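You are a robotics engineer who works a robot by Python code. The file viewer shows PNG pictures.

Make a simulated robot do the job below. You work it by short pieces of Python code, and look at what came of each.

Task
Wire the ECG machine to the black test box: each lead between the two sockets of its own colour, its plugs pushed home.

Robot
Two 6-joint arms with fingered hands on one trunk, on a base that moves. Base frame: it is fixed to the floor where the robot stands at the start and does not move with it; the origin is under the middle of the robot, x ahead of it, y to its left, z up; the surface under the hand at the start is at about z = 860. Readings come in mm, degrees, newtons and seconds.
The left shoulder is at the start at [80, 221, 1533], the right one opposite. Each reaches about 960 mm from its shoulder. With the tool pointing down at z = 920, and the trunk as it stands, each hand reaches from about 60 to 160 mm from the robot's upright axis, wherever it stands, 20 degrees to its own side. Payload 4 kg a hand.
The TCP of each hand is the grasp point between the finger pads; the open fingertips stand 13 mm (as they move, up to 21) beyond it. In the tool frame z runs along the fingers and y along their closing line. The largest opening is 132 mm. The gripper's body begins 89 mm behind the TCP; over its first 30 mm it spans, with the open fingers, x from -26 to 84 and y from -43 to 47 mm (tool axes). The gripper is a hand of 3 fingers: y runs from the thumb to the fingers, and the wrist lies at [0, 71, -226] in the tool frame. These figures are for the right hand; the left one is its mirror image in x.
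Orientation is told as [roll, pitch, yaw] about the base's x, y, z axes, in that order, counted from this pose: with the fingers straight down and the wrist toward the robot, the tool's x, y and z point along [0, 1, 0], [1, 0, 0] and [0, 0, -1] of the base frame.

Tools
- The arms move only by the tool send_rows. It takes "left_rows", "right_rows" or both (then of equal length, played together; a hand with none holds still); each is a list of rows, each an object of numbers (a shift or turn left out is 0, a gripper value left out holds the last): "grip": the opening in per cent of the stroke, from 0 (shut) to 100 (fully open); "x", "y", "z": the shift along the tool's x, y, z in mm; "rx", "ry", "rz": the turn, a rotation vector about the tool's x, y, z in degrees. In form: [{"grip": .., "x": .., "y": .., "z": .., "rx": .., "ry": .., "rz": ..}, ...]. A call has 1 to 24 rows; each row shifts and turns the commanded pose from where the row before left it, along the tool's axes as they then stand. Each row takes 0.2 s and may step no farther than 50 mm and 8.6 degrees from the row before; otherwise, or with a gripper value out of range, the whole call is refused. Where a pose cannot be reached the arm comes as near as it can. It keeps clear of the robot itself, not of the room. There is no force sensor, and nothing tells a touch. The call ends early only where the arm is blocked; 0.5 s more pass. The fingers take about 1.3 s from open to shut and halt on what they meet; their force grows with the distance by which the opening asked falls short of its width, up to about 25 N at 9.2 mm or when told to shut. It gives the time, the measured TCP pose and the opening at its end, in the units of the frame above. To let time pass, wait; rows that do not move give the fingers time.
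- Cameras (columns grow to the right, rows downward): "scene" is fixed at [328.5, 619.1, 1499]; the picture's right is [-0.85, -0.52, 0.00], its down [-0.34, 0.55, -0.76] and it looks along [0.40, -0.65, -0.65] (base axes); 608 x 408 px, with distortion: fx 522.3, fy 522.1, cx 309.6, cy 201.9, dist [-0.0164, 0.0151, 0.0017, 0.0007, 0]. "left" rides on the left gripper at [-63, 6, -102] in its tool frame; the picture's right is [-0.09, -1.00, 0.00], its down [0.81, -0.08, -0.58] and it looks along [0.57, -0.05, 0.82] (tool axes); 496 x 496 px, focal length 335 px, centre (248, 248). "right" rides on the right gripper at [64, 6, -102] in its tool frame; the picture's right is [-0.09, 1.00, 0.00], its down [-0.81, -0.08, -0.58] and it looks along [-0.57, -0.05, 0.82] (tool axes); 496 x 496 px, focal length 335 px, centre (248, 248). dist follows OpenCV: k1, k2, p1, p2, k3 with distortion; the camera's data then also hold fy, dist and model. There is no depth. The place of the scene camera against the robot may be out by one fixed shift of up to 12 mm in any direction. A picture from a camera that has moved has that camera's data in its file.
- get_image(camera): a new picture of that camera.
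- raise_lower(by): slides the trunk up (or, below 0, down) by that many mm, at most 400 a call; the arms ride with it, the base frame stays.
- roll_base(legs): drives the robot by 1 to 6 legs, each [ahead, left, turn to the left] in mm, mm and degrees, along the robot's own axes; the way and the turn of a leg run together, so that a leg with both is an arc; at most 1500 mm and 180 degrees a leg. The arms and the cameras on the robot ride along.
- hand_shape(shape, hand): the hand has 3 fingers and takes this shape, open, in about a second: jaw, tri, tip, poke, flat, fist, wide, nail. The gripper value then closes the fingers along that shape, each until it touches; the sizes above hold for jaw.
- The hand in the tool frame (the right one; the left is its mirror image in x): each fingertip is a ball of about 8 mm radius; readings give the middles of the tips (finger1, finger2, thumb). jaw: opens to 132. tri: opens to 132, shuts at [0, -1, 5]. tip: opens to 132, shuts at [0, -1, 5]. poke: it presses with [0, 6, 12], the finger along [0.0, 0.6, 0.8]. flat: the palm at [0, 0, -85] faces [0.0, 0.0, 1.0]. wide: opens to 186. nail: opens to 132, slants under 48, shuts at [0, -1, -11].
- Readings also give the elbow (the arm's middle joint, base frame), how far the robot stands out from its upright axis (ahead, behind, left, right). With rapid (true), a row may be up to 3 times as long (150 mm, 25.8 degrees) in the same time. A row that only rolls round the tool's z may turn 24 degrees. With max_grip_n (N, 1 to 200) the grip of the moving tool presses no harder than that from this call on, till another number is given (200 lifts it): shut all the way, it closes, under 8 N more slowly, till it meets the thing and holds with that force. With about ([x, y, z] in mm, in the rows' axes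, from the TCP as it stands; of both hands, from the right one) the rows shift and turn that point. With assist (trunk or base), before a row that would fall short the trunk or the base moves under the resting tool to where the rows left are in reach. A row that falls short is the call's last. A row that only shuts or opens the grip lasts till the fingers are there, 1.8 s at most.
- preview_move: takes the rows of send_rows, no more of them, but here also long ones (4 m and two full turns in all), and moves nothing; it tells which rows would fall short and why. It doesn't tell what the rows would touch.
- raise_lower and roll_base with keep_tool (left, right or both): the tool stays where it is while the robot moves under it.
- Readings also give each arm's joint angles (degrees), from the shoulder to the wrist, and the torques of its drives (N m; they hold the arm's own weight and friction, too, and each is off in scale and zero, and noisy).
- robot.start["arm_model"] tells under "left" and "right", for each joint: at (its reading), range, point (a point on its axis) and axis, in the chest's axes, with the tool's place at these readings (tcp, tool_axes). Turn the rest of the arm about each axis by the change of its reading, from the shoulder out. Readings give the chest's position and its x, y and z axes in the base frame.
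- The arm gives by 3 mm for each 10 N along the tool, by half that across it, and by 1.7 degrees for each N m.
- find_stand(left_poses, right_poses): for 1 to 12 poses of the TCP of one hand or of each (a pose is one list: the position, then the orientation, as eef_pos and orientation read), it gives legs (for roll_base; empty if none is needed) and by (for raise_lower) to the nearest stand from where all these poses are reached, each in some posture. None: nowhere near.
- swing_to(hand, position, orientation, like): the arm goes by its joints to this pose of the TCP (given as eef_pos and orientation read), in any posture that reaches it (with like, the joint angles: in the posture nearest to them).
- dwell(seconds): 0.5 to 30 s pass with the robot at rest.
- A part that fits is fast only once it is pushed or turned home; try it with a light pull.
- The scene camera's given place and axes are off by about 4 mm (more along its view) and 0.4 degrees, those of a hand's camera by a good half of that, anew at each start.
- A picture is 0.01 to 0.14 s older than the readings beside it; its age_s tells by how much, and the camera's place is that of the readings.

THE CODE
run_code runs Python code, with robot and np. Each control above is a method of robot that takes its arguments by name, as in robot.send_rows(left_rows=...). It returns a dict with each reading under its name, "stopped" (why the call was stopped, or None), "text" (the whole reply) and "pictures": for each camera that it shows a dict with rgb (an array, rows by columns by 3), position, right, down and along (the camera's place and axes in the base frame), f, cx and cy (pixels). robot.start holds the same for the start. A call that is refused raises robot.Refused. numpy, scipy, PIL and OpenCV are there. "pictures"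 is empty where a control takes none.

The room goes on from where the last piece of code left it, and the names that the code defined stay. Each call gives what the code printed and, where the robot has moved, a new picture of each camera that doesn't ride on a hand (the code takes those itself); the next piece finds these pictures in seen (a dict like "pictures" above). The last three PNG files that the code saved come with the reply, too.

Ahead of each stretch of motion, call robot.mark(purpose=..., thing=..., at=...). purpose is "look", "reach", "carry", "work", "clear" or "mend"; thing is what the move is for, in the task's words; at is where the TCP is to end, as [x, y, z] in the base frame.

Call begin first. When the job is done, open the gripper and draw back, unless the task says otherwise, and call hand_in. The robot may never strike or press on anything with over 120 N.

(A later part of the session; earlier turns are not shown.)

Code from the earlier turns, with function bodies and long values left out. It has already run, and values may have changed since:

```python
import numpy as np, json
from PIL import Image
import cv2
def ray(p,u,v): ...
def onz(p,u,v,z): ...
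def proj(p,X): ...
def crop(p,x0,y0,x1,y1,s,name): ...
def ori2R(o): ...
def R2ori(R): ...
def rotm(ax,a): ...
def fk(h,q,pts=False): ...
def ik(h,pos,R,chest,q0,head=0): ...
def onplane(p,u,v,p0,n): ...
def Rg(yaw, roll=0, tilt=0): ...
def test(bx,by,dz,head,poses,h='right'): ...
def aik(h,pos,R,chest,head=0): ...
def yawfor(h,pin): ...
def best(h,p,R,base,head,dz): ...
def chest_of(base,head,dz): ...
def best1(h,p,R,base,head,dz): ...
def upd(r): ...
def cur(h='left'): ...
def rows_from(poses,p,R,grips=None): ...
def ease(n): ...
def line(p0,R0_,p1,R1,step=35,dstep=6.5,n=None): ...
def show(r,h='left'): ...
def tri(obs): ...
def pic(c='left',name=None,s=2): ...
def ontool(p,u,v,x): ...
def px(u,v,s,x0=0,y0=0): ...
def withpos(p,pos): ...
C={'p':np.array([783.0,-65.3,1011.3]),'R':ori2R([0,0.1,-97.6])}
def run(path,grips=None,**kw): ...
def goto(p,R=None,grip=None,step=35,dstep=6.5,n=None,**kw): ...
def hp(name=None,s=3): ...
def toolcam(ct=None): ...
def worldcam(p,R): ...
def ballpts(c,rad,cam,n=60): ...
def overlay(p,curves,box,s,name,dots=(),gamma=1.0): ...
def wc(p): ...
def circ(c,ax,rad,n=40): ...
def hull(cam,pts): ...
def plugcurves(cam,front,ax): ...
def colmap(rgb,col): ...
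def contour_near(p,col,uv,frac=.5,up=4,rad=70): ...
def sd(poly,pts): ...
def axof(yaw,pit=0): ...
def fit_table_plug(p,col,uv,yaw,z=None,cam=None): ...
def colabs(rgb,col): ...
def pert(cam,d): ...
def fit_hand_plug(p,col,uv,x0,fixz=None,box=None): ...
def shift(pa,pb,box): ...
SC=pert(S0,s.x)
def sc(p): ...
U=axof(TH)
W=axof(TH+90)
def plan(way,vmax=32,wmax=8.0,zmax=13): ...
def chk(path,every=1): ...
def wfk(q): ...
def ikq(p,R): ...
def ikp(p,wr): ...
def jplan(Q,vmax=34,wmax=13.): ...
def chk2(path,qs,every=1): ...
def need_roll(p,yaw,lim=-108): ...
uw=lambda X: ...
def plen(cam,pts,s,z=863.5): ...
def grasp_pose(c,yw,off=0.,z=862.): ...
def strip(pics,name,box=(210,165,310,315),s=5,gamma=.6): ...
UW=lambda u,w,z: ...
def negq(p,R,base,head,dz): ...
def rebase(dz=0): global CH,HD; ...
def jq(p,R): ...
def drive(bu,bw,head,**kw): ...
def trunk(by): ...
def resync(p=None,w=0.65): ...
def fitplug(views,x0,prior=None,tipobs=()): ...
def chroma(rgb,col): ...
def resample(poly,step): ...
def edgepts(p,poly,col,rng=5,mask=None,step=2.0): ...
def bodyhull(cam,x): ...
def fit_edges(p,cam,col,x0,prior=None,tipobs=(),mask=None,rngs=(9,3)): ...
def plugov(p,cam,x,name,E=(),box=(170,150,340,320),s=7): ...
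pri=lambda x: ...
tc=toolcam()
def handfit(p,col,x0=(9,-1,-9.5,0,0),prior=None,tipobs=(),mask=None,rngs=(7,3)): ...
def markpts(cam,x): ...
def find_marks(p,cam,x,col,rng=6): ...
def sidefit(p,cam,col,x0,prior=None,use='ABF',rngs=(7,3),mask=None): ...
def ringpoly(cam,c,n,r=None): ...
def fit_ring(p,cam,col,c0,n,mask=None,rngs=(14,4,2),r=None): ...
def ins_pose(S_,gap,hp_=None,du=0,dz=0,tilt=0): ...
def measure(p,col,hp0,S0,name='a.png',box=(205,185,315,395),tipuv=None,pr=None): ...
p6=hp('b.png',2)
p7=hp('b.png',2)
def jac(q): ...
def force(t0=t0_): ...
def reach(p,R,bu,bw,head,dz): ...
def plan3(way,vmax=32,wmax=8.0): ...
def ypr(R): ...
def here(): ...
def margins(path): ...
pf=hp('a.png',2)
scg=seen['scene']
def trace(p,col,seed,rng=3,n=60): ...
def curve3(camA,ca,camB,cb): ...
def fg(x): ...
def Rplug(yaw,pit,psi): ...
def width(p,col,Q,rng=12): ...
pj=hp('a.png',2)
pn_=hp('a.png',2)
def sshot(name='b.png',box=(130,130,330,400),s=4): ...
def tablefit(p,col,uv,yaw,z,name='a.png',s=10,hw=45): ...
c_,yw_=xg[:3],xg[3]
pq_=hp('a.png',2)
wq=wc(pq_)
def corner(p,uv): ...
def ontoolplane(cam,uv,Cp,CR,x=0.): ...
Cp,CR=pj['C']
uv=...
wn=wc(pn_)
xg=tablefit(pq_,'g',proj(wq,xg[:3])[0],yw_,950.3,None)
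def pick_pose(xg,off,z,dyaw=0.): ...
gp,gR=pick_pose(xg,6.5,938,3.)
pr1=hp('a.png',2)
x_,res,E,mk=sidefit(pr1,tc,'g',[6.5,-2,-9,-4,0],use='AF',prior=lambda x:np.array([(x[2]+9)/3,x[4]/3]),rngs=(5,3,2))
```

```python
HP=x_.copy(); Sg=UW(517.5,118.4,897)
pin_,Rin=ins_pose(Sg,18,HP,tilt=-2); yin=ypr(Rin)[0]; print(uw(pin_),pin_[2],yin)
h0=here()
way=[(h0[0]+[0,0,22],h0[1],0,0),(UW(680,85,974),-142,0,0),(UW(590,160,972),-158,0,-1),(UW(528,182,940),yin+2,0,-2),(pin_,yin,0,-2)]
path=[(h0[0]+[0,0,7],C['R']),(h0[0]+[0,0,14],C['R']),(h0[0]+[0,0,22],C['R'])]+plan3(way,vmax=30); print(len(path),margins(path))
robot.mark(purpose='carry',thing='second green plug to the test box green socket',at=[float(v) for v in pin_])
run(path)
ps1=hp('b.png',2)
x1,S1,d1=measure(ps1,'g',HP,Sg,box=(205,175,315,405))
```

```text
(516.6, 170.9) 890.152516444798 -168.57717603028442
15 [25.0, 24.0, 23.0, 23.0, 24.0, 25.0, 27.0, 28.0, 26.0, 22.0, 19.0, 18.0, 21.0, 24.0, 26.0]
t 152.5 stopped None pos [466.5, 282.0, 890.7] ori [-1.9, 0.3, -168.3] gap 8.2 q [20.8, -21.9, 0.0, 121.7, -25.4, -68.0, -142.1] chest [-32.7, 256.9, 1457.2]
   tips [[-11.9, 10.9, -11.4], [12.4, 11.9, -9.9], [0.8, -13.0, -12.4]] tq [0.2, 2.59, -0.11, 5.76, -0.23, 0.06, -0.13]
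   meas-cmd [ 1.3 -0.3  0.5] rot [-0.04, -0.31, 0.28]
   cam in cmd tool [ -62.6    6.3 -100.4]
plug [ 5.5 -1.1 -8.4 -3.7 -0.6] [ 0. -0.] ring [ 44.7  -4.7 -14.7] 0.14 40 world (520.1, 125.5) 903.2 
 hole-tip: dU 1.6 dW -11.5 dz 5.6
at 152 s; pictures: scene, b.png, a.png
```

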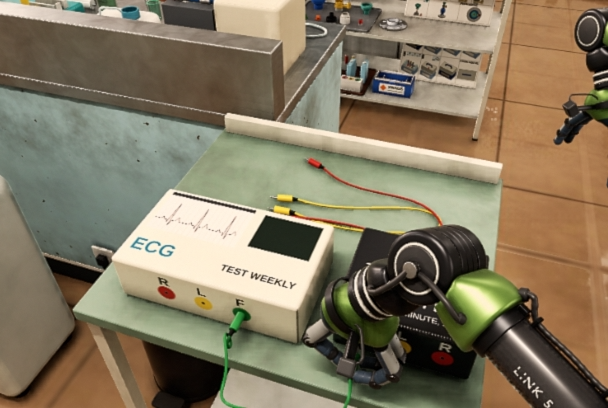

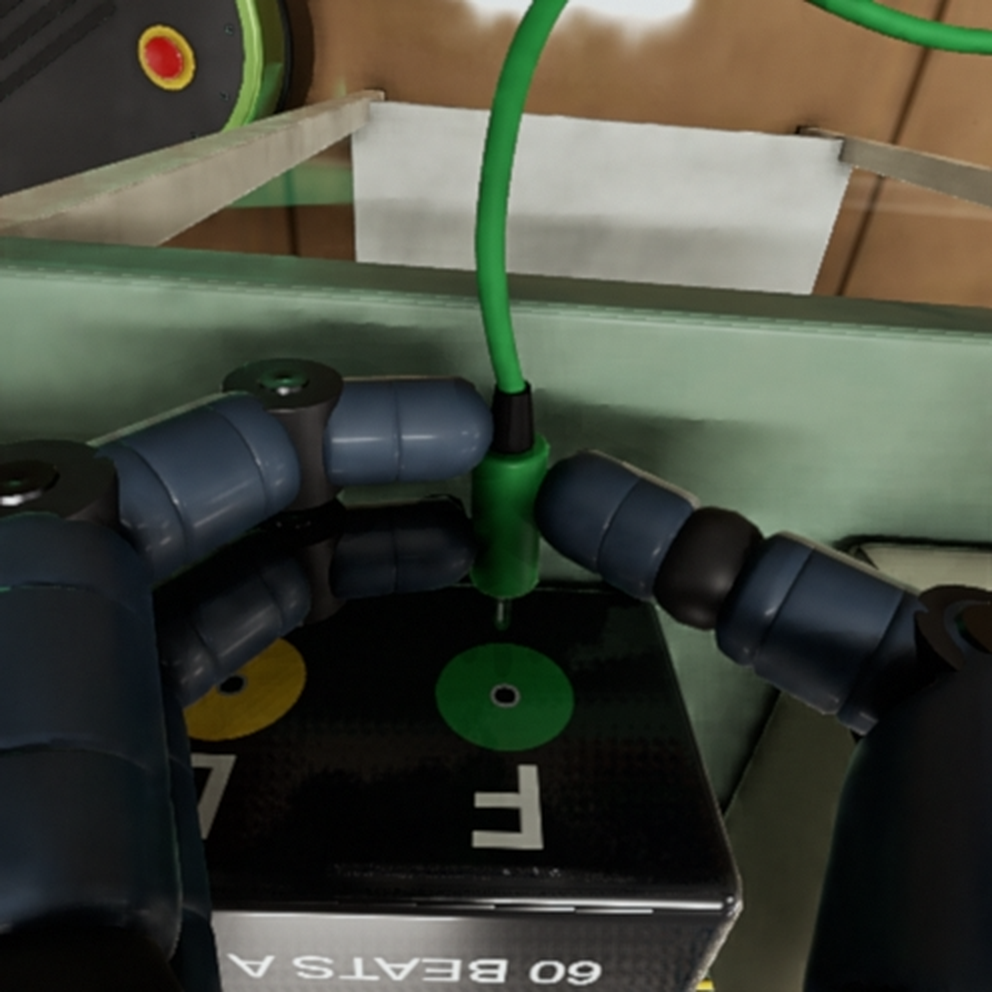

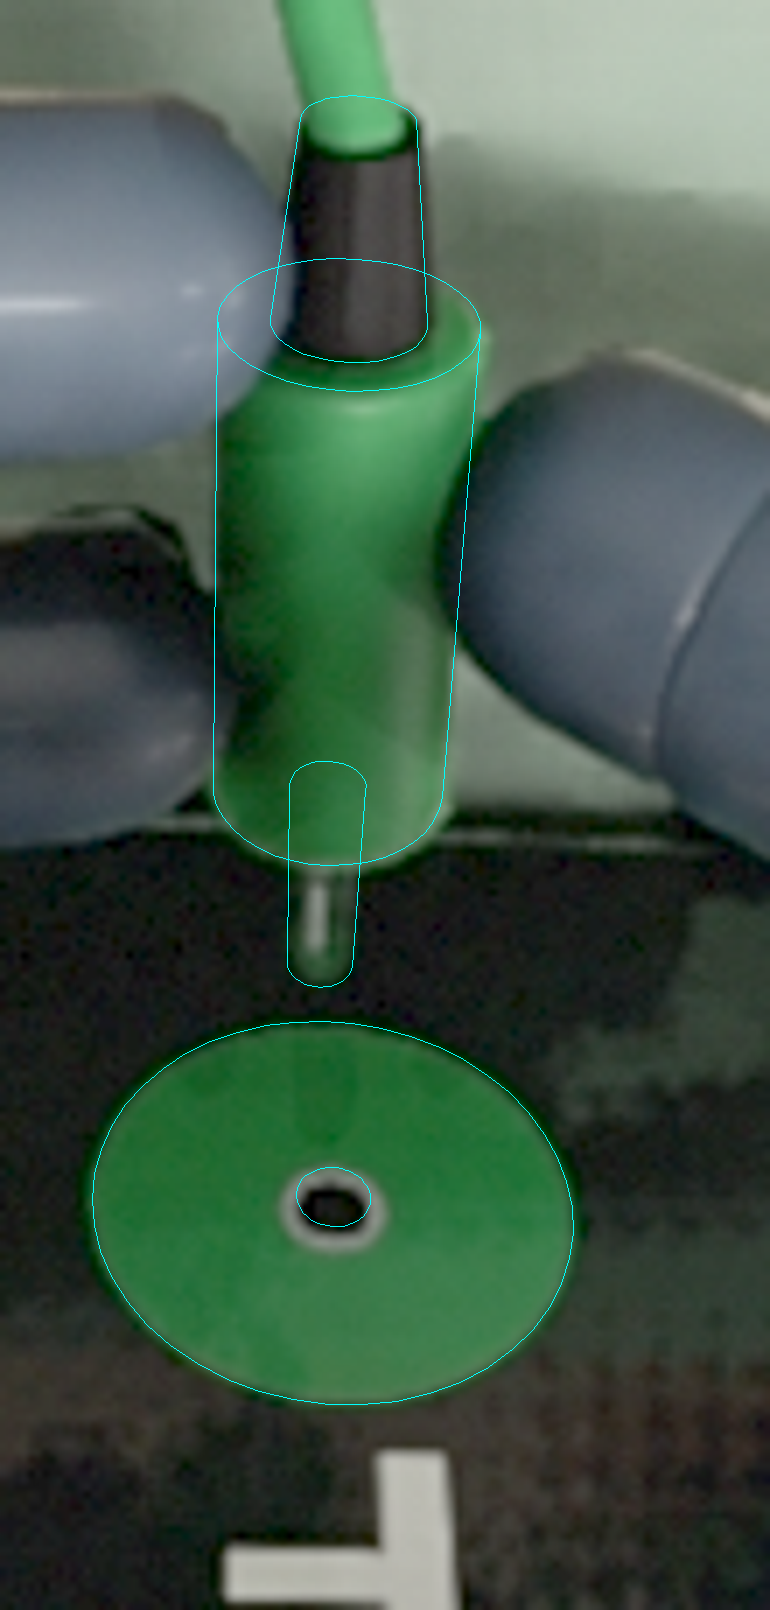

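```python
w1=wc(ps1); w6=wc(p6)
def edge_y(p,x0,x1,y0,y1):
    g=p['rgb'][y0:y1,x0:x1].astype(float).mean((1,2)); return np.round(g).astype(int).tolist()
print('test bottom',edge_y(ps1,280,292,286,302)); print('ecg bottom',edge_y(p6,440,450,272,290))
Image.fromarray((255*(ps1['rgb']/255.)**.5).astype(np.uint8)).crop((200,260,460,480)).resize((1300,1100),Image.BICUBIC).save('a.png')
Image.fromarray((255*(p6['rgb']/255.)**.5).astype(np.uint8)).crop((230,260,490,480)).resize((1300,1100),Image.BICUBIC).save('b.png')
def hole(p,uv,r=7):
    x0,y0=int(round(uv[0]))-r,int(round(uv[1]))-r; a=p['rgb'][y0:y0+2*r+1,x0:x0+2*r+1].astype(float); 
    ch=np.abs(a-a.mean(-1,keepdims=True)).sum(-1)/(a.sum(-1)+20); bg=np.median(np.r_[ch[0],ch[-1],ch[:,0],ch[:,-1]]); w=np.clip((bg*.8-ch)/(bg*.5),0,1)
    yy,xx=np.mgrid[:2*r+1,:2*r+1]; return np.array([x0+(w*xx).sum()/w.sum(),y0+(w*yy).sum()/w.sum()]),w.sum()
h1,a1=hole(ps1,(252,347),10); h6,a6=hole(p6,(258,338),10); print(h1,a1,h6,a6)
def onW(cam,uv,w):
    o,r=ray(cam,*uv); return o+r*(w-o@W)/(r@W)
for w_ in (118,120,122,124,126): X=onW(w1,h1,w_); print(w_,uw(X),round(X[2],1),proj(SC,X)[0],'L',uw(onW(w1,(116,342),w_)),round(onW(w1,(116,342),w_)[2],1))
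print(onW(w6,h6,141.4)[2],proj(SC,onW(w6,h6,141.4))[0])
for nm_,uv_ in dict(tF=(360,335),tL=(400,346),tR=(442,358),eL=(203,303),eR=(166,292)).items():
    c=contour_near(scg,dict(F='g',L='y',R='r')[nm_[1]],uv_); el=cv2.fitEllipse(c.astype(np.float32)); print(nm_,np.round(el[0],2),np.round(el[1],2))
```

```text
test bottom [55, 49, 41, 31, 16, 4, 2, 2, 7, 13, 5, 2, 2, 2, 2, 3]
ecg bottom [93, 89, 83, 73, 49, 18, 4, 4, 29, 56, 53, 71, 85, 97, 108, 109, 103, 90]
[252.2 347.5] 168.41951147079467 [258.5 338.1] 171.29897867988328
118 (520.7, 118.0) 897.9 [357.7 333.6] L (464.2, 118.0) 897.9
120 (520.6, 120.0) 899.6 [357.5 334. ] L (465.0, 120.0) 899.6
122 (520.4, 122.0) 901.3 [357.3 334.5] L (465.8, 122.0) 901.3
124 (520.2, 124.0) 902.9 [357.1 335. ] L (466.7, 124.0) 903.0
126 (520.1, 126.0) 904.6 [356.9 335.5] L (467.5, 126.0) 904.7
903.0289607487354 [239.9 313.2]
tF [359.8 334.9] [12.4 21.6]
tL [303.6 205.3] [463.8 749.1]
tR [441.9 357.8] [13.  22.7]
eL [203.  302.8] [11.6 21.1]
eR [166.1 292.2] [11.5 21.5]
at 152 s; pictures: a.png, b.png
```

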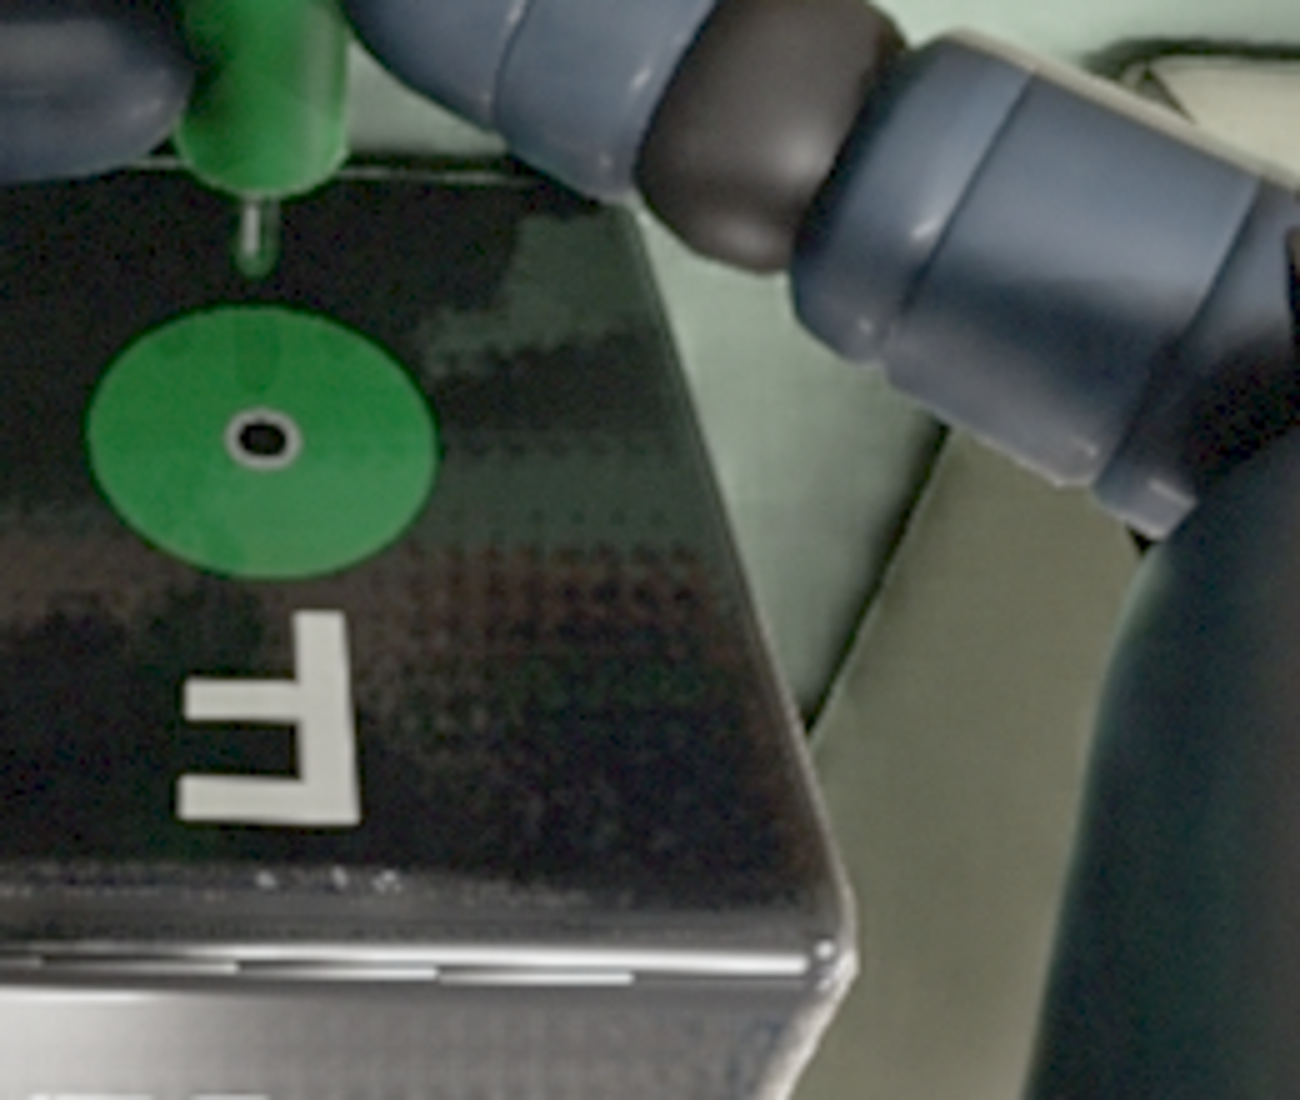

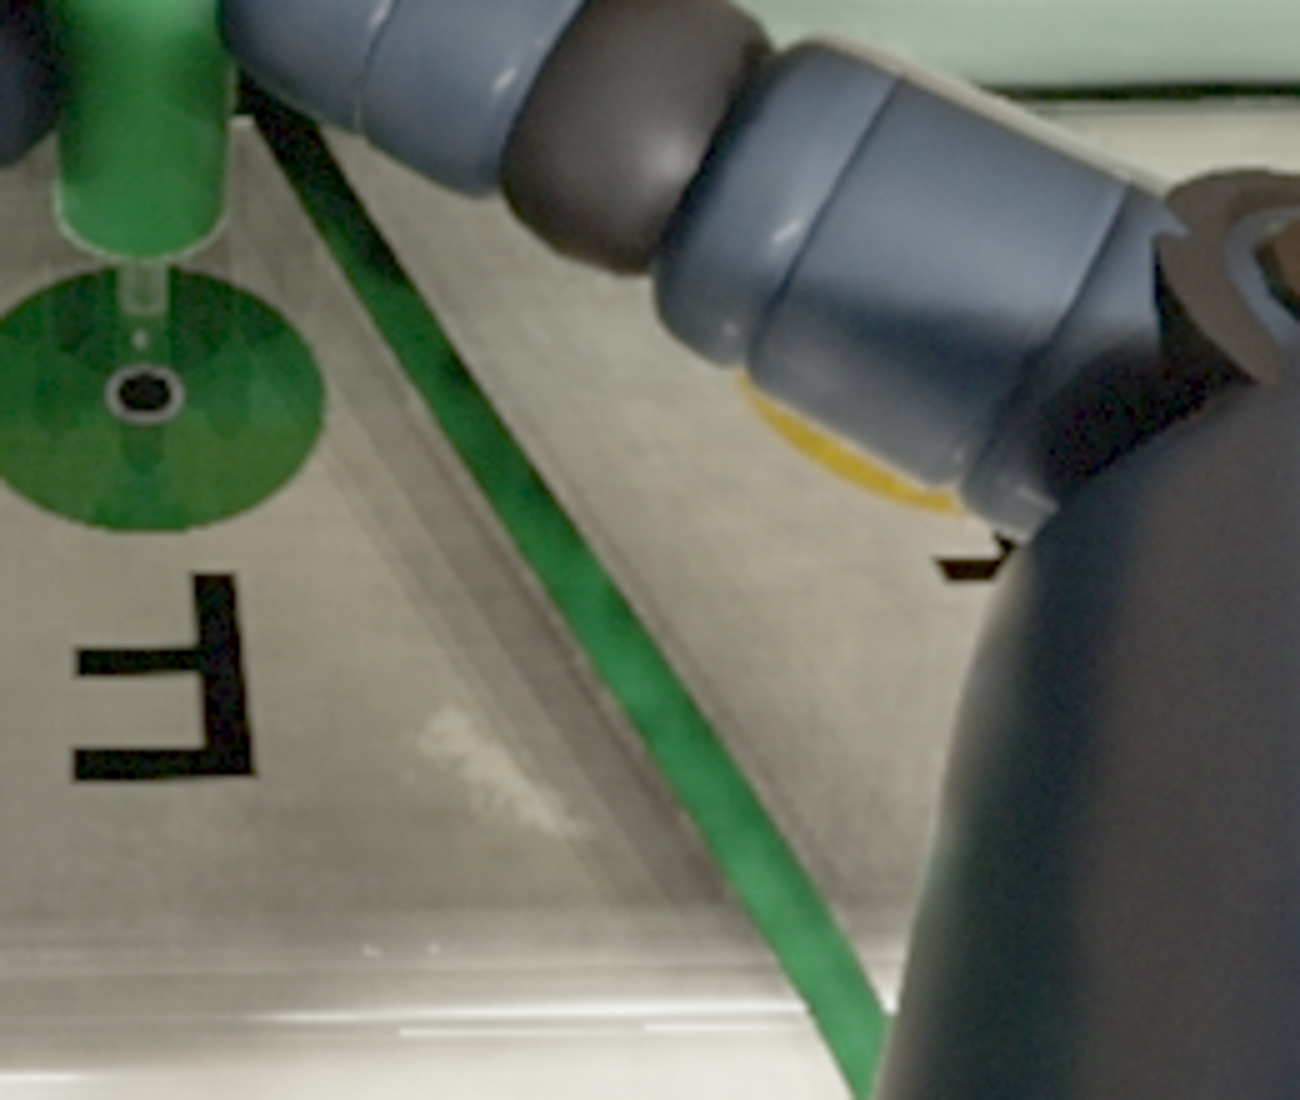

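```python
print('ecg bottom in ps1',edge_y(ps1,475,485,266,280))
print('test',uw(onz(w1,286,294.5,863)),uw(onz(w1,305,295.6,863)),'ecg same pic',uw(onz(w1,480,272.5,863)),'ecg p6',uw(onz(w6,445,280,863)))
print('test top',[round(onW(w1,(300,453),w_)[2],1) for w_ in (118,120,122)],'ecg top',onW(w6,(330,463),141.4)[2])
print('table front edge',uw(onz(w1,400,161,861.5)),uw(onz(w6,400,176,861.5)))
# ring size with different edge thresholds
for p_,cam_,h_,w_ in ((ps1,w1,h1,120),(p6,w6,h6,141.4)):
    g=p_['rgb'].astype(float); row=int(round(h_[1]))
    print(np.round(g[row-1:row+2,int(h_[0])-42:int(h_[0])-29,1].mean(0)).tolist(),np.round(g[row-1:row+2,int(h_[0])+29:int(h_[0])+42,1].mean(0)).tolist(),'px per mm',335/((onW(cam_,h_,w_)-cam_['position'])@cam_['along']))
```

```text
ecg bottom in ps1 [82, 80, 75, 60, 30, 9, 4, 25, 50, 55, 79, 90, 90, 96]
test (538.5, 118.0) (548.3, 117.8) ecg same pic (631.3, 137.9) ecg p6 (777.8, 137.0)
test top [np.float64(939.3), np.float64(940.3), np.float64(941.2)] ecg top 947.1237209522939
table front edge (575.5, 189.6) (745.0, 189.1)
[3.0, 4.0, 3.0, 3.0, 3.0, 3.0, 5.0, 16.0, 35.0, 45.0, 47.0, 46.0, 47.0] [59.0, 60.0, 59.0, 58.0, 54.0, 36.0, 16.0, 8.0, 7.0, 9.0, 9.0, 7.0, 6.0] px per mm 2.419019319911517
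[59.0, 59.0, 59.0, 58.0, 61.0, 59.0, 41.0, 20.0, 20.0, 23.0, 23.0, 24.0, 24.0] [33.0, 32.0, 31.0, 30.0, 30.0, 30.0, 28.0, 32.0, 52.0, 70.0, 67.0, 60.0, 56.0] px per mm 2.664604081636633
at 152 s; pictures: none, as the robot has not moved
```

```python
Sg=onW(w1,h1,123); print(uw(Sg),Sg[2])
HP=x1.copy(); HP[1]-=.3; HP[2]=-8.0; HP[0]=5.9
p_,R_=ins_pose(Sg,3.5,HP,tilt=-1)
robot.mark(purpose='work',thing='green plug into the test box green socket',at=[float(v) for v in p_-W*17])
goto(p_,R_,n=2)
ps2=hp()
x2_,S2,d2=measure(ps2,'g',HP,Sg,box=(205,175,315,405))
Image.fromarray(((ps2['rgb']/255.)**0.5*255).astype(np.uint8)).crop((212,285,292,365)).resize((960,960),Image.BICUBIC).save('b.png')
```

```text
(520.3, 123.0) 902.1028554449992
t 153.3 stopped None pos [470.9, 271.1, 894.7] ori [-0.8, 0.3, -170.7] gap 8.2 q [20.7, -21.2, 0.0, 122.0, -23.3, -67.5, -144.2] chest [-32.6, 256.8, 1457.2]
   tips [[-11.9, 10.9, -11.4], [12.4, 11.9, -9.9], [0.5, -13.4, -12.7]] tq [0.23, 1.94, -0.29, 5.33, -0.08, 0.21, -0.11]
   meas-cmd [ 0.8 -1.8  0.3] rot [-0.15, -0.33, 0.0]
   cam in cmd tool [ -63.5    6.1 -101.7]
plug [ 4.9 -1.2 -9.2 -4.5  0.9] [-0.  0.] ring [ 34.4  -3.  -10.7] 0.08 36 world (520.2, 125.9) 904.6 
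 hole-tip: dU -0.5 dW -1.6 dz 2.0
at 153 s; pictures: scene, a.png, b.png
```

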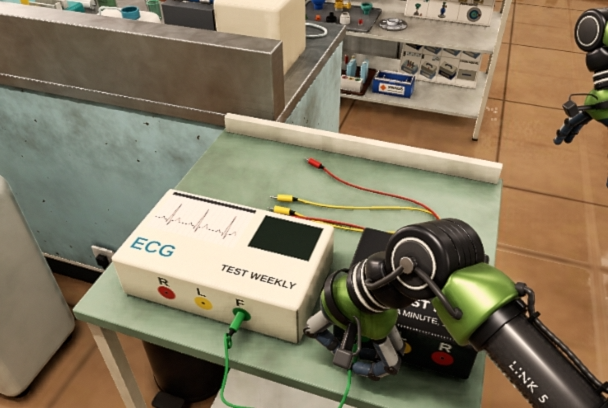

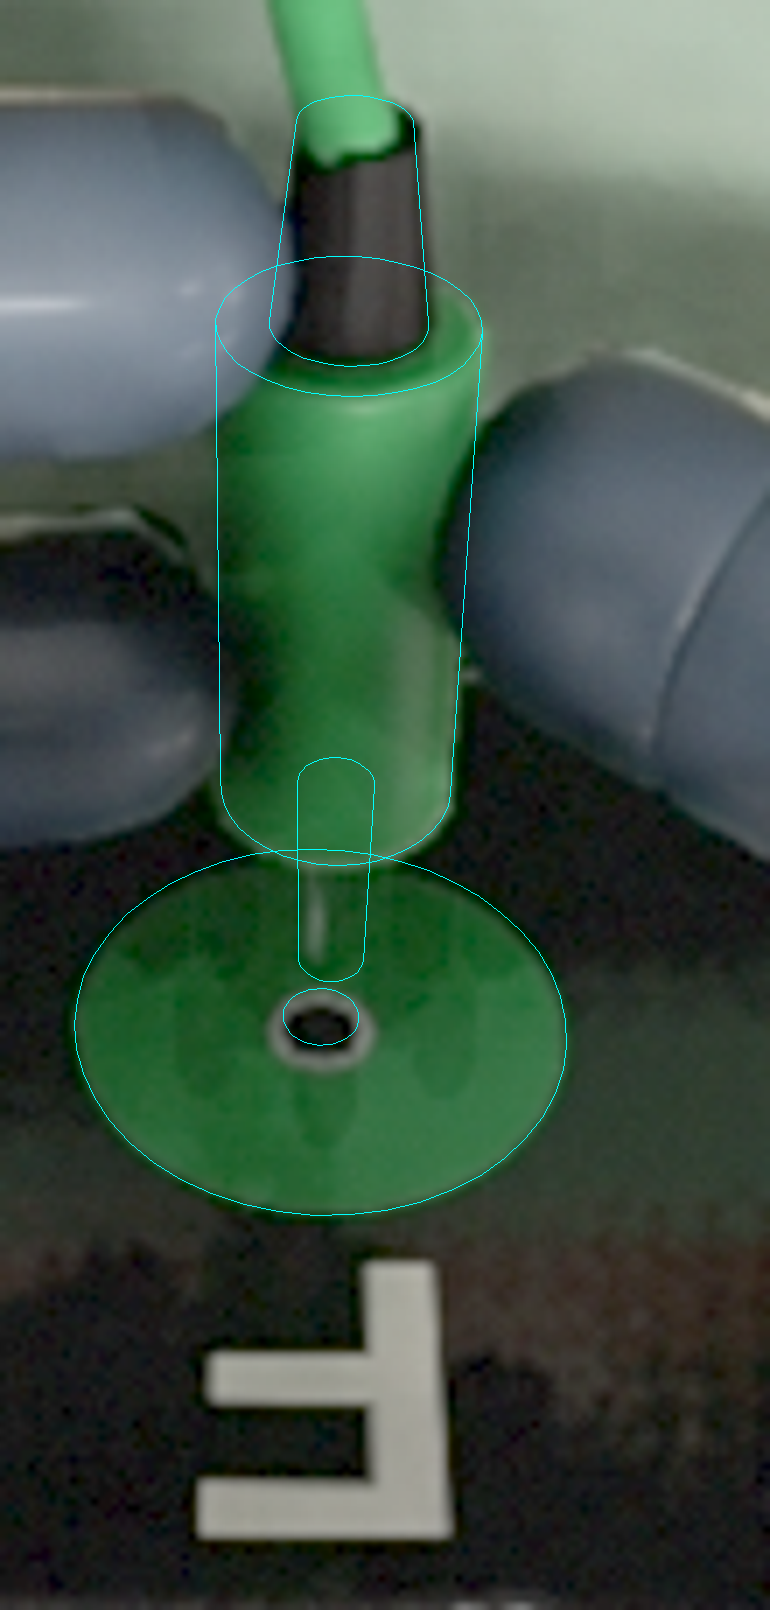

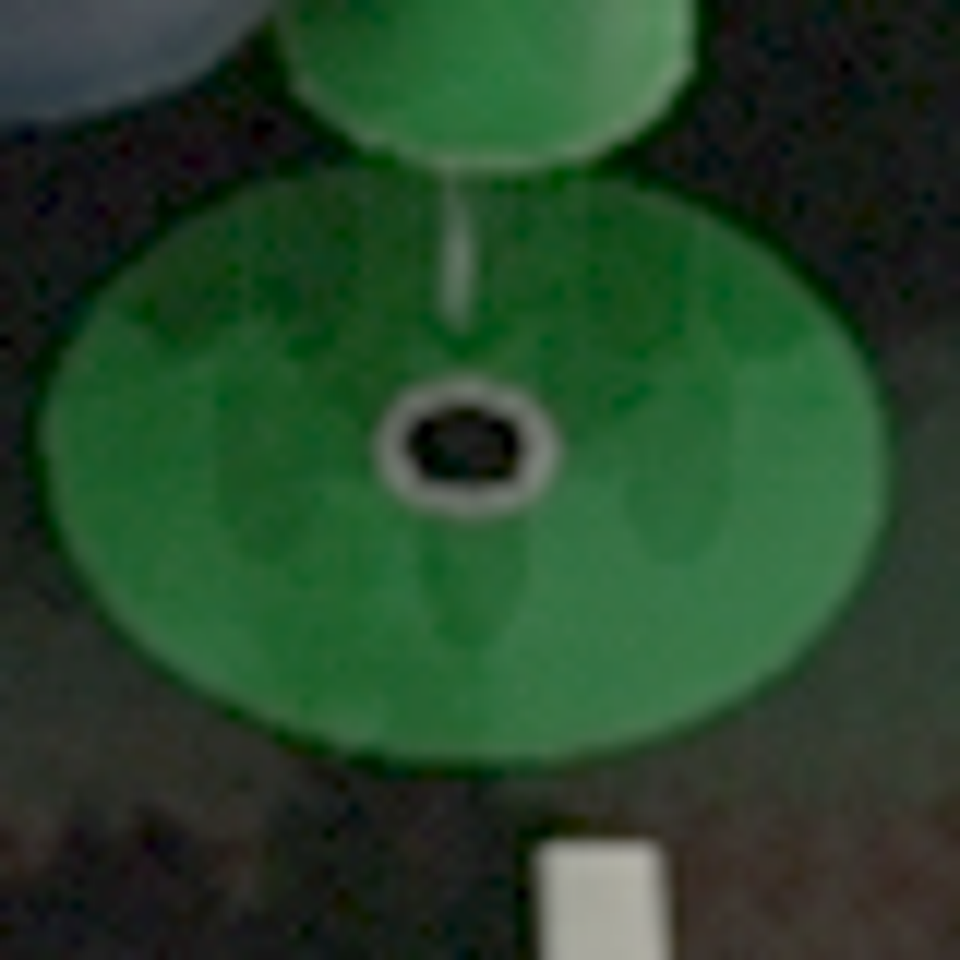

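```python
p0_=C['p'].copy()-U*.15+[0,0,.2]
run([(p0_-W*2.5,C['R']),(p0_-W*5,C['R']),(p0_-W*7.5,C['R'])])
ps3=hp()
J0=np.array([0.2,2.2,-.2,5.5,-.15,.13,-.12]); force(J0)
strip([ps2,ps3],'a.png',box=(205,175,305,405),s=6,gamma=.5)
print('F',shift(ps2,ps3,(228,350,278,400)),'plug',shift(ps2,ps3,(240,190,276,240)))
```

```text
t 154.5 stopped None pos [473.5, 264.5, 893.1] ori [-0.8, 0.2, -170.7] gap 8.1 q [19.5, -20.6, 0.0, 121.4, -23.9, -68.0, -143.0] chest [-32.6, 256.8, 1457.2]
   tips [[-12.5, 12.1, -9.8], [12.4, 11.9, -9.9], [0.5, -13.4, -12.7]] tq [0.12, 3.55, -0.77, 5.16, -0.19, 0.04, -0.04]
   meas-cmd [ 1.8 -1.1 -1.5] rot [-0.17, -0.23, 0.0]
   cam in cmd tool [ -64.8    5.5 -101.2]
   F(U,W,z) 2.5 -1.5 -1.9
F [ 2.1 -9.7] plug [-1.7 -0.7]
at 154 s; pictures: scene, a.png
```

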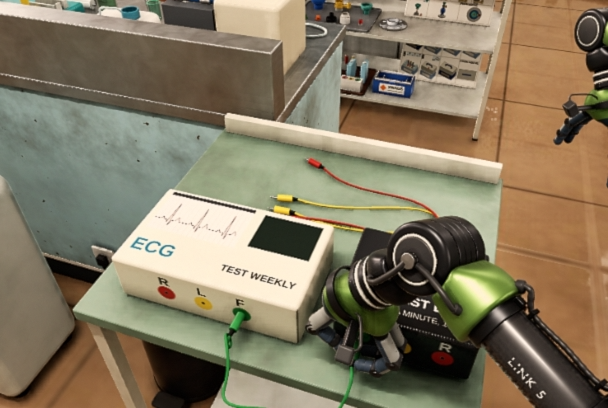

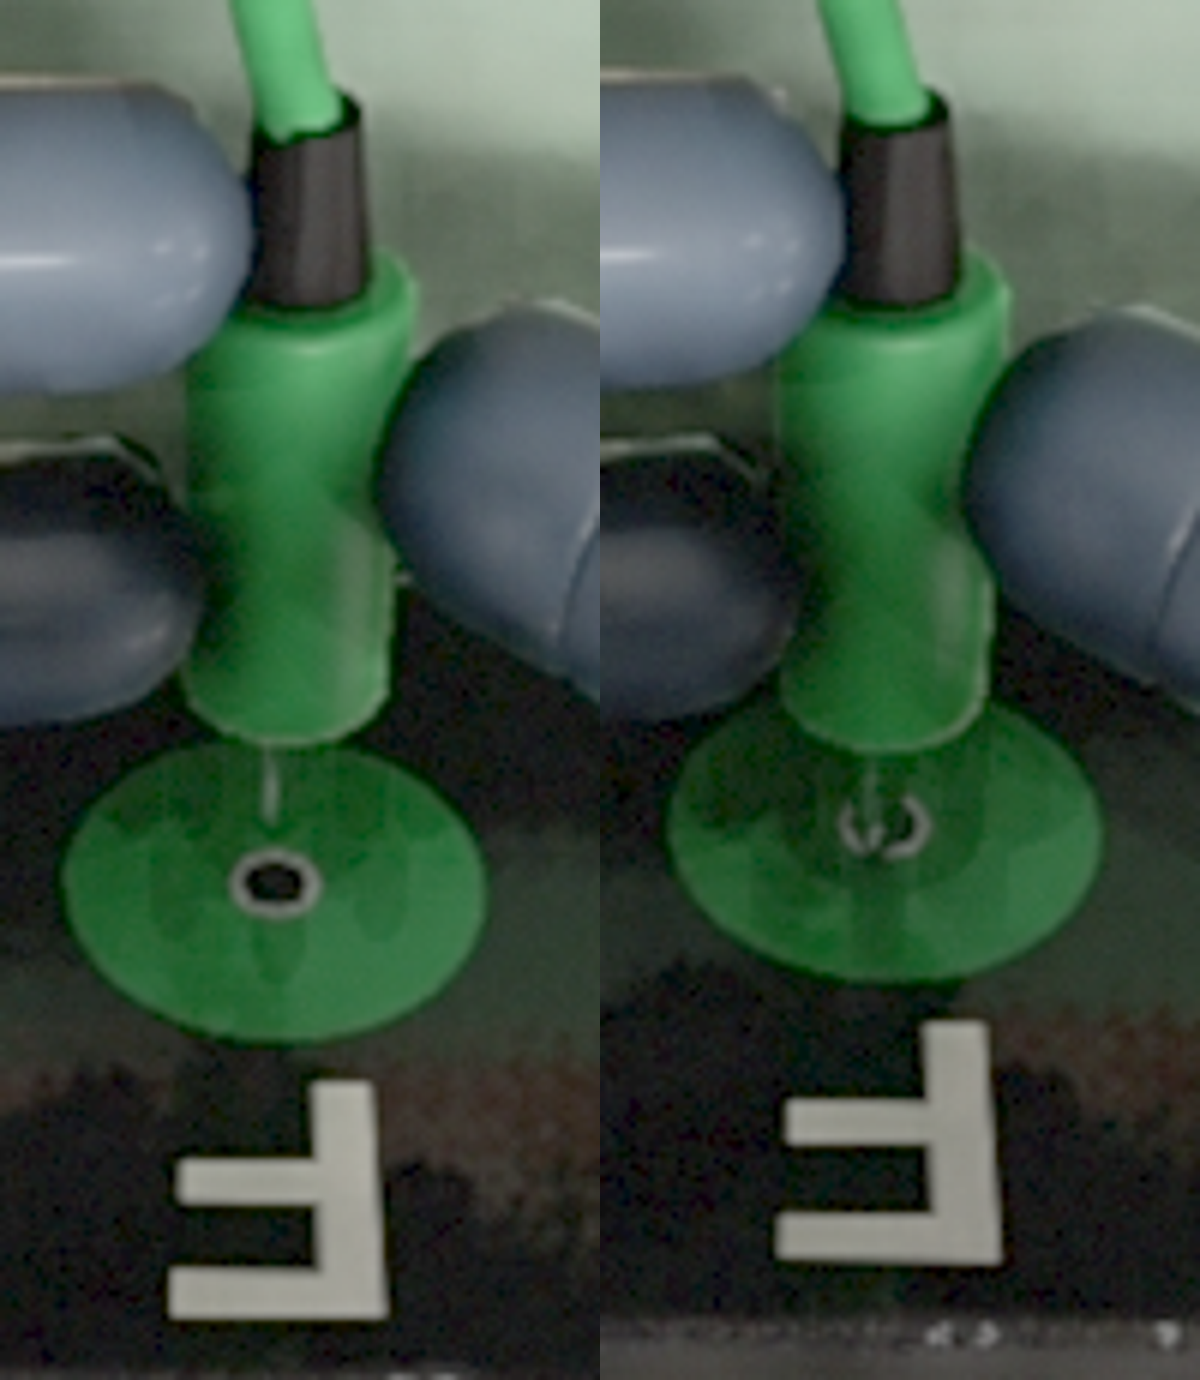

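```python
ims=[hp() for _ in range(4)]
avg=dict(ps3); avg['rgb']=np.mean([q['rgb'] for q in ims],0).astype(np.uint8)
x3_,S3,d3=measure(avg,'g',x2_,Sg,box=(205,175,315,405))
a_=Image.fromarray(((avg['rgb']/255.)**0.5*255).astype(np.uint8)).crop((227,285,277,335)).resize((800,800),Image.BICUBIC)
b_=Image.fromarray(((p7['rgb']/255.)**0.5*255).astype(np.uint8)).crop((235,293,285,343)).resize((800,800),Image.BICUBIC)
o=Image.new('RGB',(1600,800)); o.paste(a_,(0,0)); o.paste(b_,(800,0)); o.save('b.png')
for nm_,bx in dict(tabledge=(330,135,450,175),F=(228,350,278,400),top=(120,440,300,474),corner=(340,400,390,460),ecgc=(415,255,470,290)).items(): print(nm_,shift(ps2,avg,bx))
```

```text
cam in cmd tool [ -64.8    5.5 -101.2]
   cam in cmd tool [ -64.8    5.5 -101.2]
   cam in cmd tool [ -64.8    5.5 -101.2]
   cam in cmd tool [ -64.8    5.5 -101.2]
plug [  3.9  -2.1 -10.1 -13.4   0.2] [ 0. -0.] ring [ 28.8  -3.  -11.1] 0.07 36 world (520.3, 124.0) 905.2 
 hole-tip: dU -5.4 dW 2.7 dz 1.1
tabledge [  7.6 -16. ]
F [ 2.1 -9.7]
top [ 2.4 -6.9]
corner [ 6.3 -8.6]
ecgc [  7. -12.]
at 154 s; pictures: a.png, b.png
```

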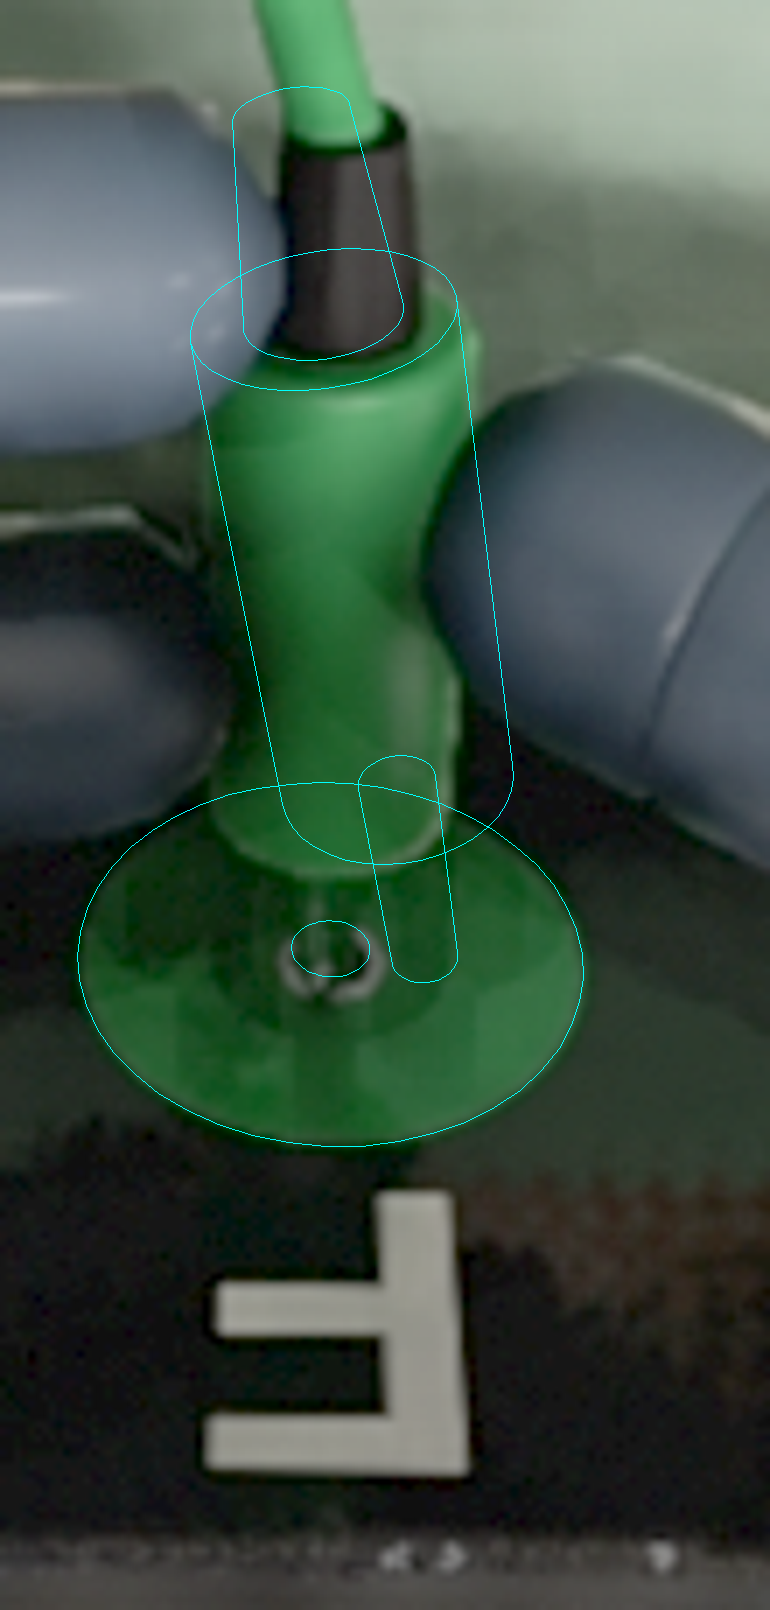

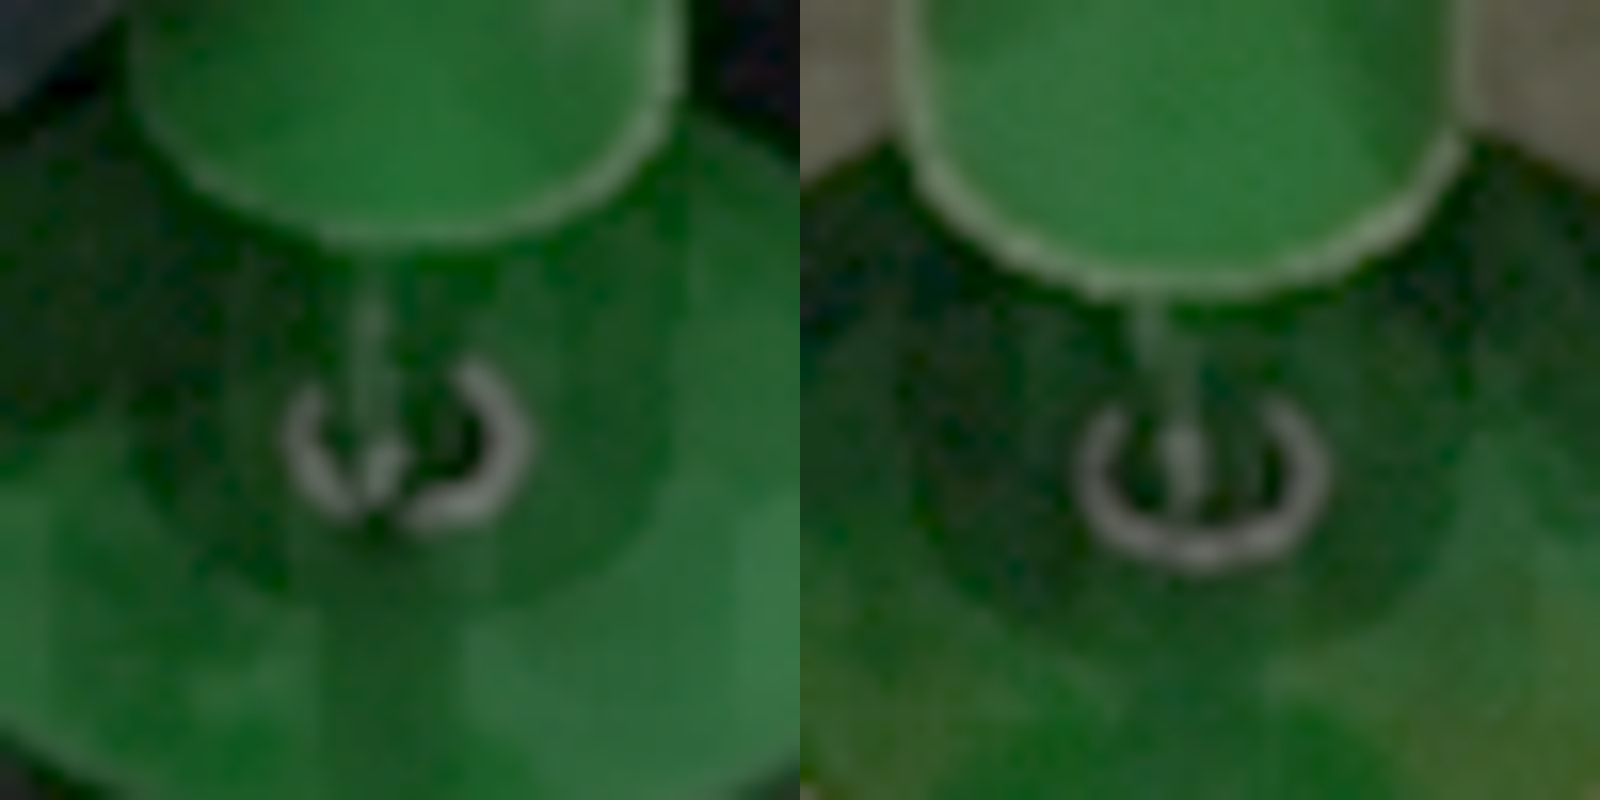

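```python
p0_=C['p']+U*.7-[0,0,1.5]
run([(p0_+W*.3,C['R']),(p0_-W*1.5,C['R']),(p0_-W*4,C['R'])])
ps4=hp(); force(J0)
strip([avg,ps4],'a.png',box=(205,175,305,405),s=6,gamma=.5)
print('F',shift(avg,ps4,(228,340,278,392)),'plug',shift(avg,ps4,(240,190,276,240)),'table',shift(avg,ps4,(330,120,450,160)))
```

```text
t 155.3 stopped None pos [474.5, 261.6, 893.7] ori [-0.8, 0.3, -170.7] gap 8.2 q [19.0, -20.0, 0.0, 120.9, -24.2, -68.3, -142.4] chest [-32.7, 257.2, 1457.2]
   tips [[-11.6, 11.0, -10.3], [12.4, 11.9, -9.9], [0.5, -13.4, -12.7]] tq [-0.74, 4.93, -0.11, 5.32, -0.09, 0.28, -0.04]
   meas-cmd [ 1.3 -0.2  0.6] rot [-0.15, -0.33, 0.0]
   cam in cmd tool [ -65.2    5.2 -102.1]
   F(U,W,z) 3.4 -4.3 -2.4
Traceback (most recent call last):
  File "code118", line 5, in <module>
    print('F',shift(avg,ps4,(228,340,278,392)),'plug',shift(avg,ps4,(240,190,276,240)),'table',shift(avg,ps4,(330,120,450,160)))
                                                                                               ~~~~~^^^^^^^^^^^^^^^^^^^^^^^^^^^
  File "code28", line 13, in shift
    return np.array([i+f(*res[j,i-1:i+2])+max(0,x0-m)-x0,j+f(*res[j-1:j+2,i])+max(0,y0-m)-y0])
                       ~^^^^^^^^^^^^^^^^^
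TypeError: shift.<locals>.<lambda>() missing 3 required positional arguments: 'l', 'c', and 'r'
at 155 s; pictures: scene, a.png
```

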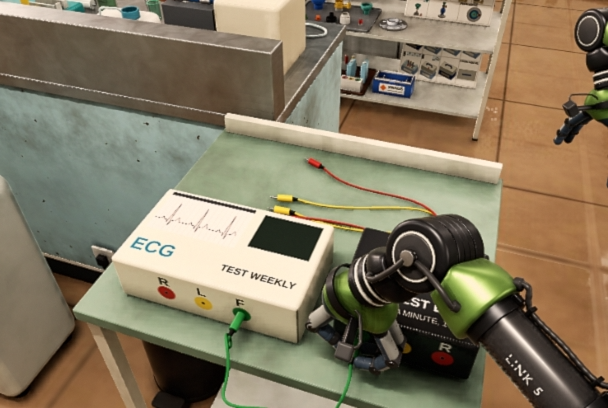

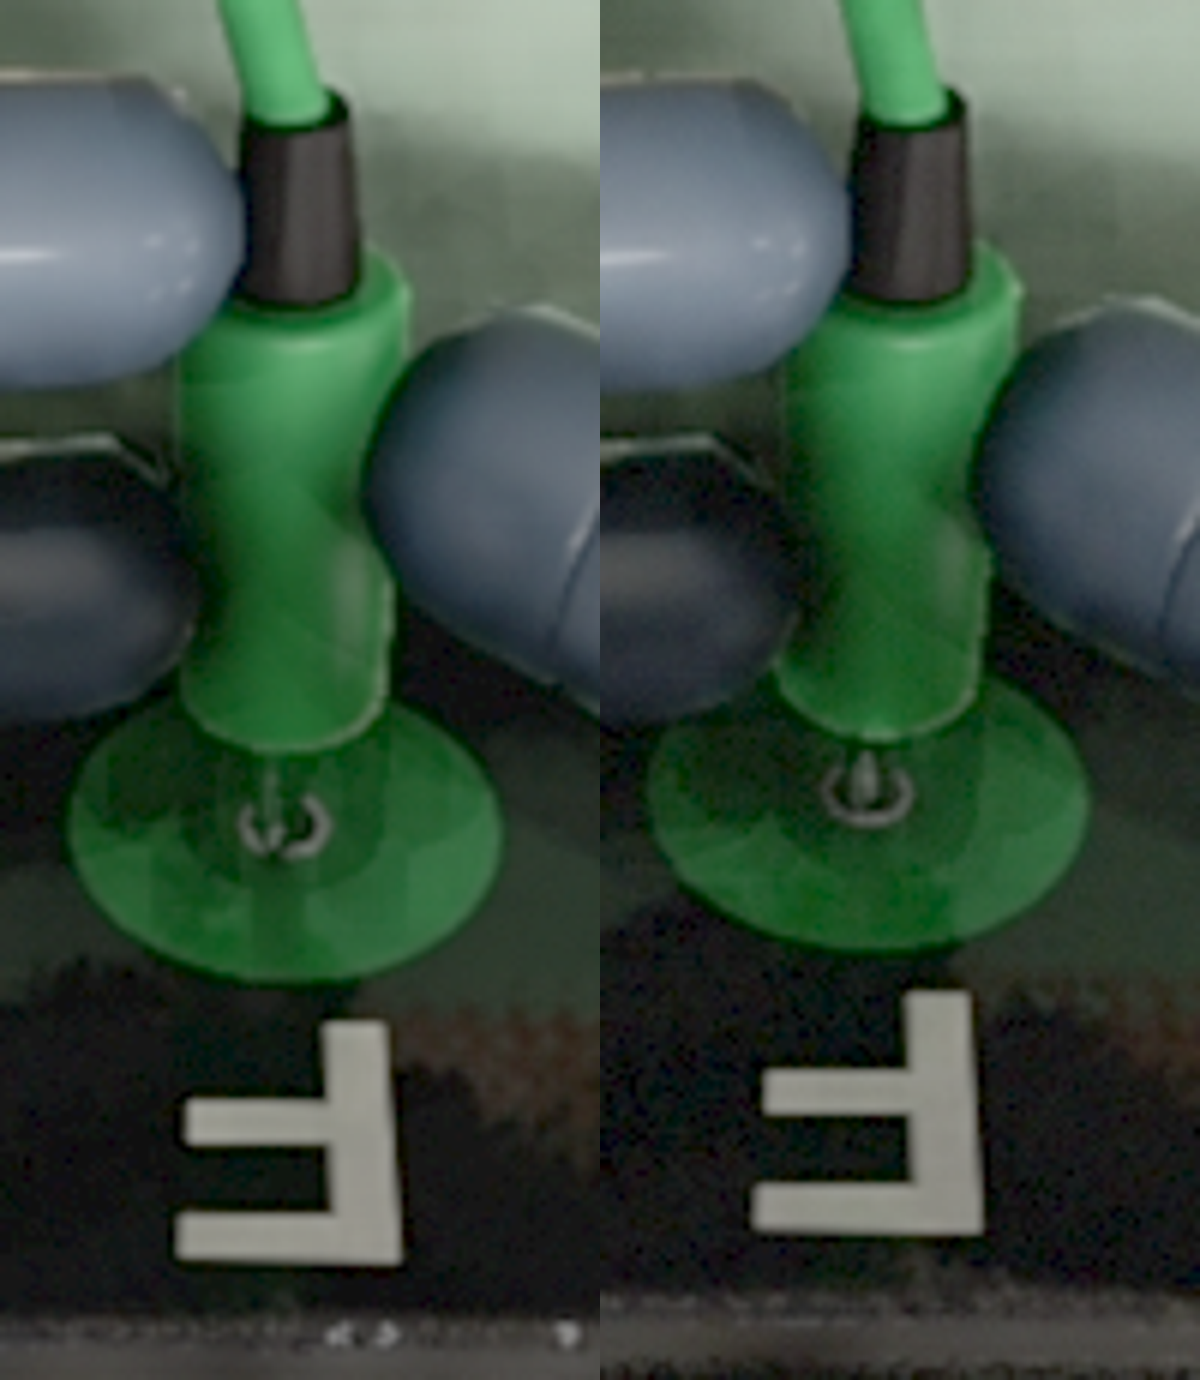

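```python
def shift(pa,pb,box,m=28):
    x0,y0,x1,y1=box; a=cv2.cvtColor(pa['rgb'],cv2.COLOR_RGB2GRAY).astype(np.float32); b=cv2.cvtColor(pb['rgb'],cv2.COLOR_RGB2GRAY).astype(np.float32)
    res=cv2.matchTemplate(b[max(0,y0-m):y1+m,max(0,x0-m):x1+m],a[y0:y1,x0:x1],cv2.TM_CCOEFF_NORMED)
    j,i=np.unravel_index(res[1:-1,1:-1].argmax(),res[1:-1,1:-1].shape); j+=1; i+=1; f=lambda l,c,r:(l-r)/(2*(l-2*c+r)+1e-9)
    return np.array([i+f(*res[j,i-1:i+2])+max(0,x0-m)-x0,j+f(*res[j-1:j+2,i])+max(0,y0-m)-y0])
p0_=C['p'].copy(); R_=C['R']
run([(p0_-W*2.5,R_),(p0_-W*5,R_)])
ps5=hp(); force(J0)
strip([ps4,ps5],'a.png',box=(205,175,305,405),s=6,gamma=.5)
print('F',shift(ps4,ps5,(226,335,276,387)),'plug',shift(ps4,ps5,(240,190,276,240)),'ecg corner',shift(ps4,ps5,(415,240,470,270)))
```

```text
t 156.1 stopped None pos [475.9, 257.5, 891.4] ori [-0.8, 0.3, -170.6] gap 7.6 q [18.0, -19.5, 0.0, 120.4, -24.8, -68.7, -141.5] chest [-32.6, 257.4, 1457.1]
   tips [[-11.6, 11.0, -10.3], [12.4, 11.9, -9.9], [0.5, -13.4, -12.7]] tq [-1.47, 5.19, -0.47, 5.5, 0.34, 0.54, 0.19]
   meas-cmd [ 1.5  0.5 -1.7] rot [-0.15, -0.33, 0.1]
   cam in cmd tool [ -64.6    6.  -101. ]
   F(U,W,z) 2.3 -6.3 -2.3
F [-0.1 -9. ] plug [ 0.  -2.4] ecg corner [  3.9 -10.1]
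at 156 s; pictures: scene, a.png
```

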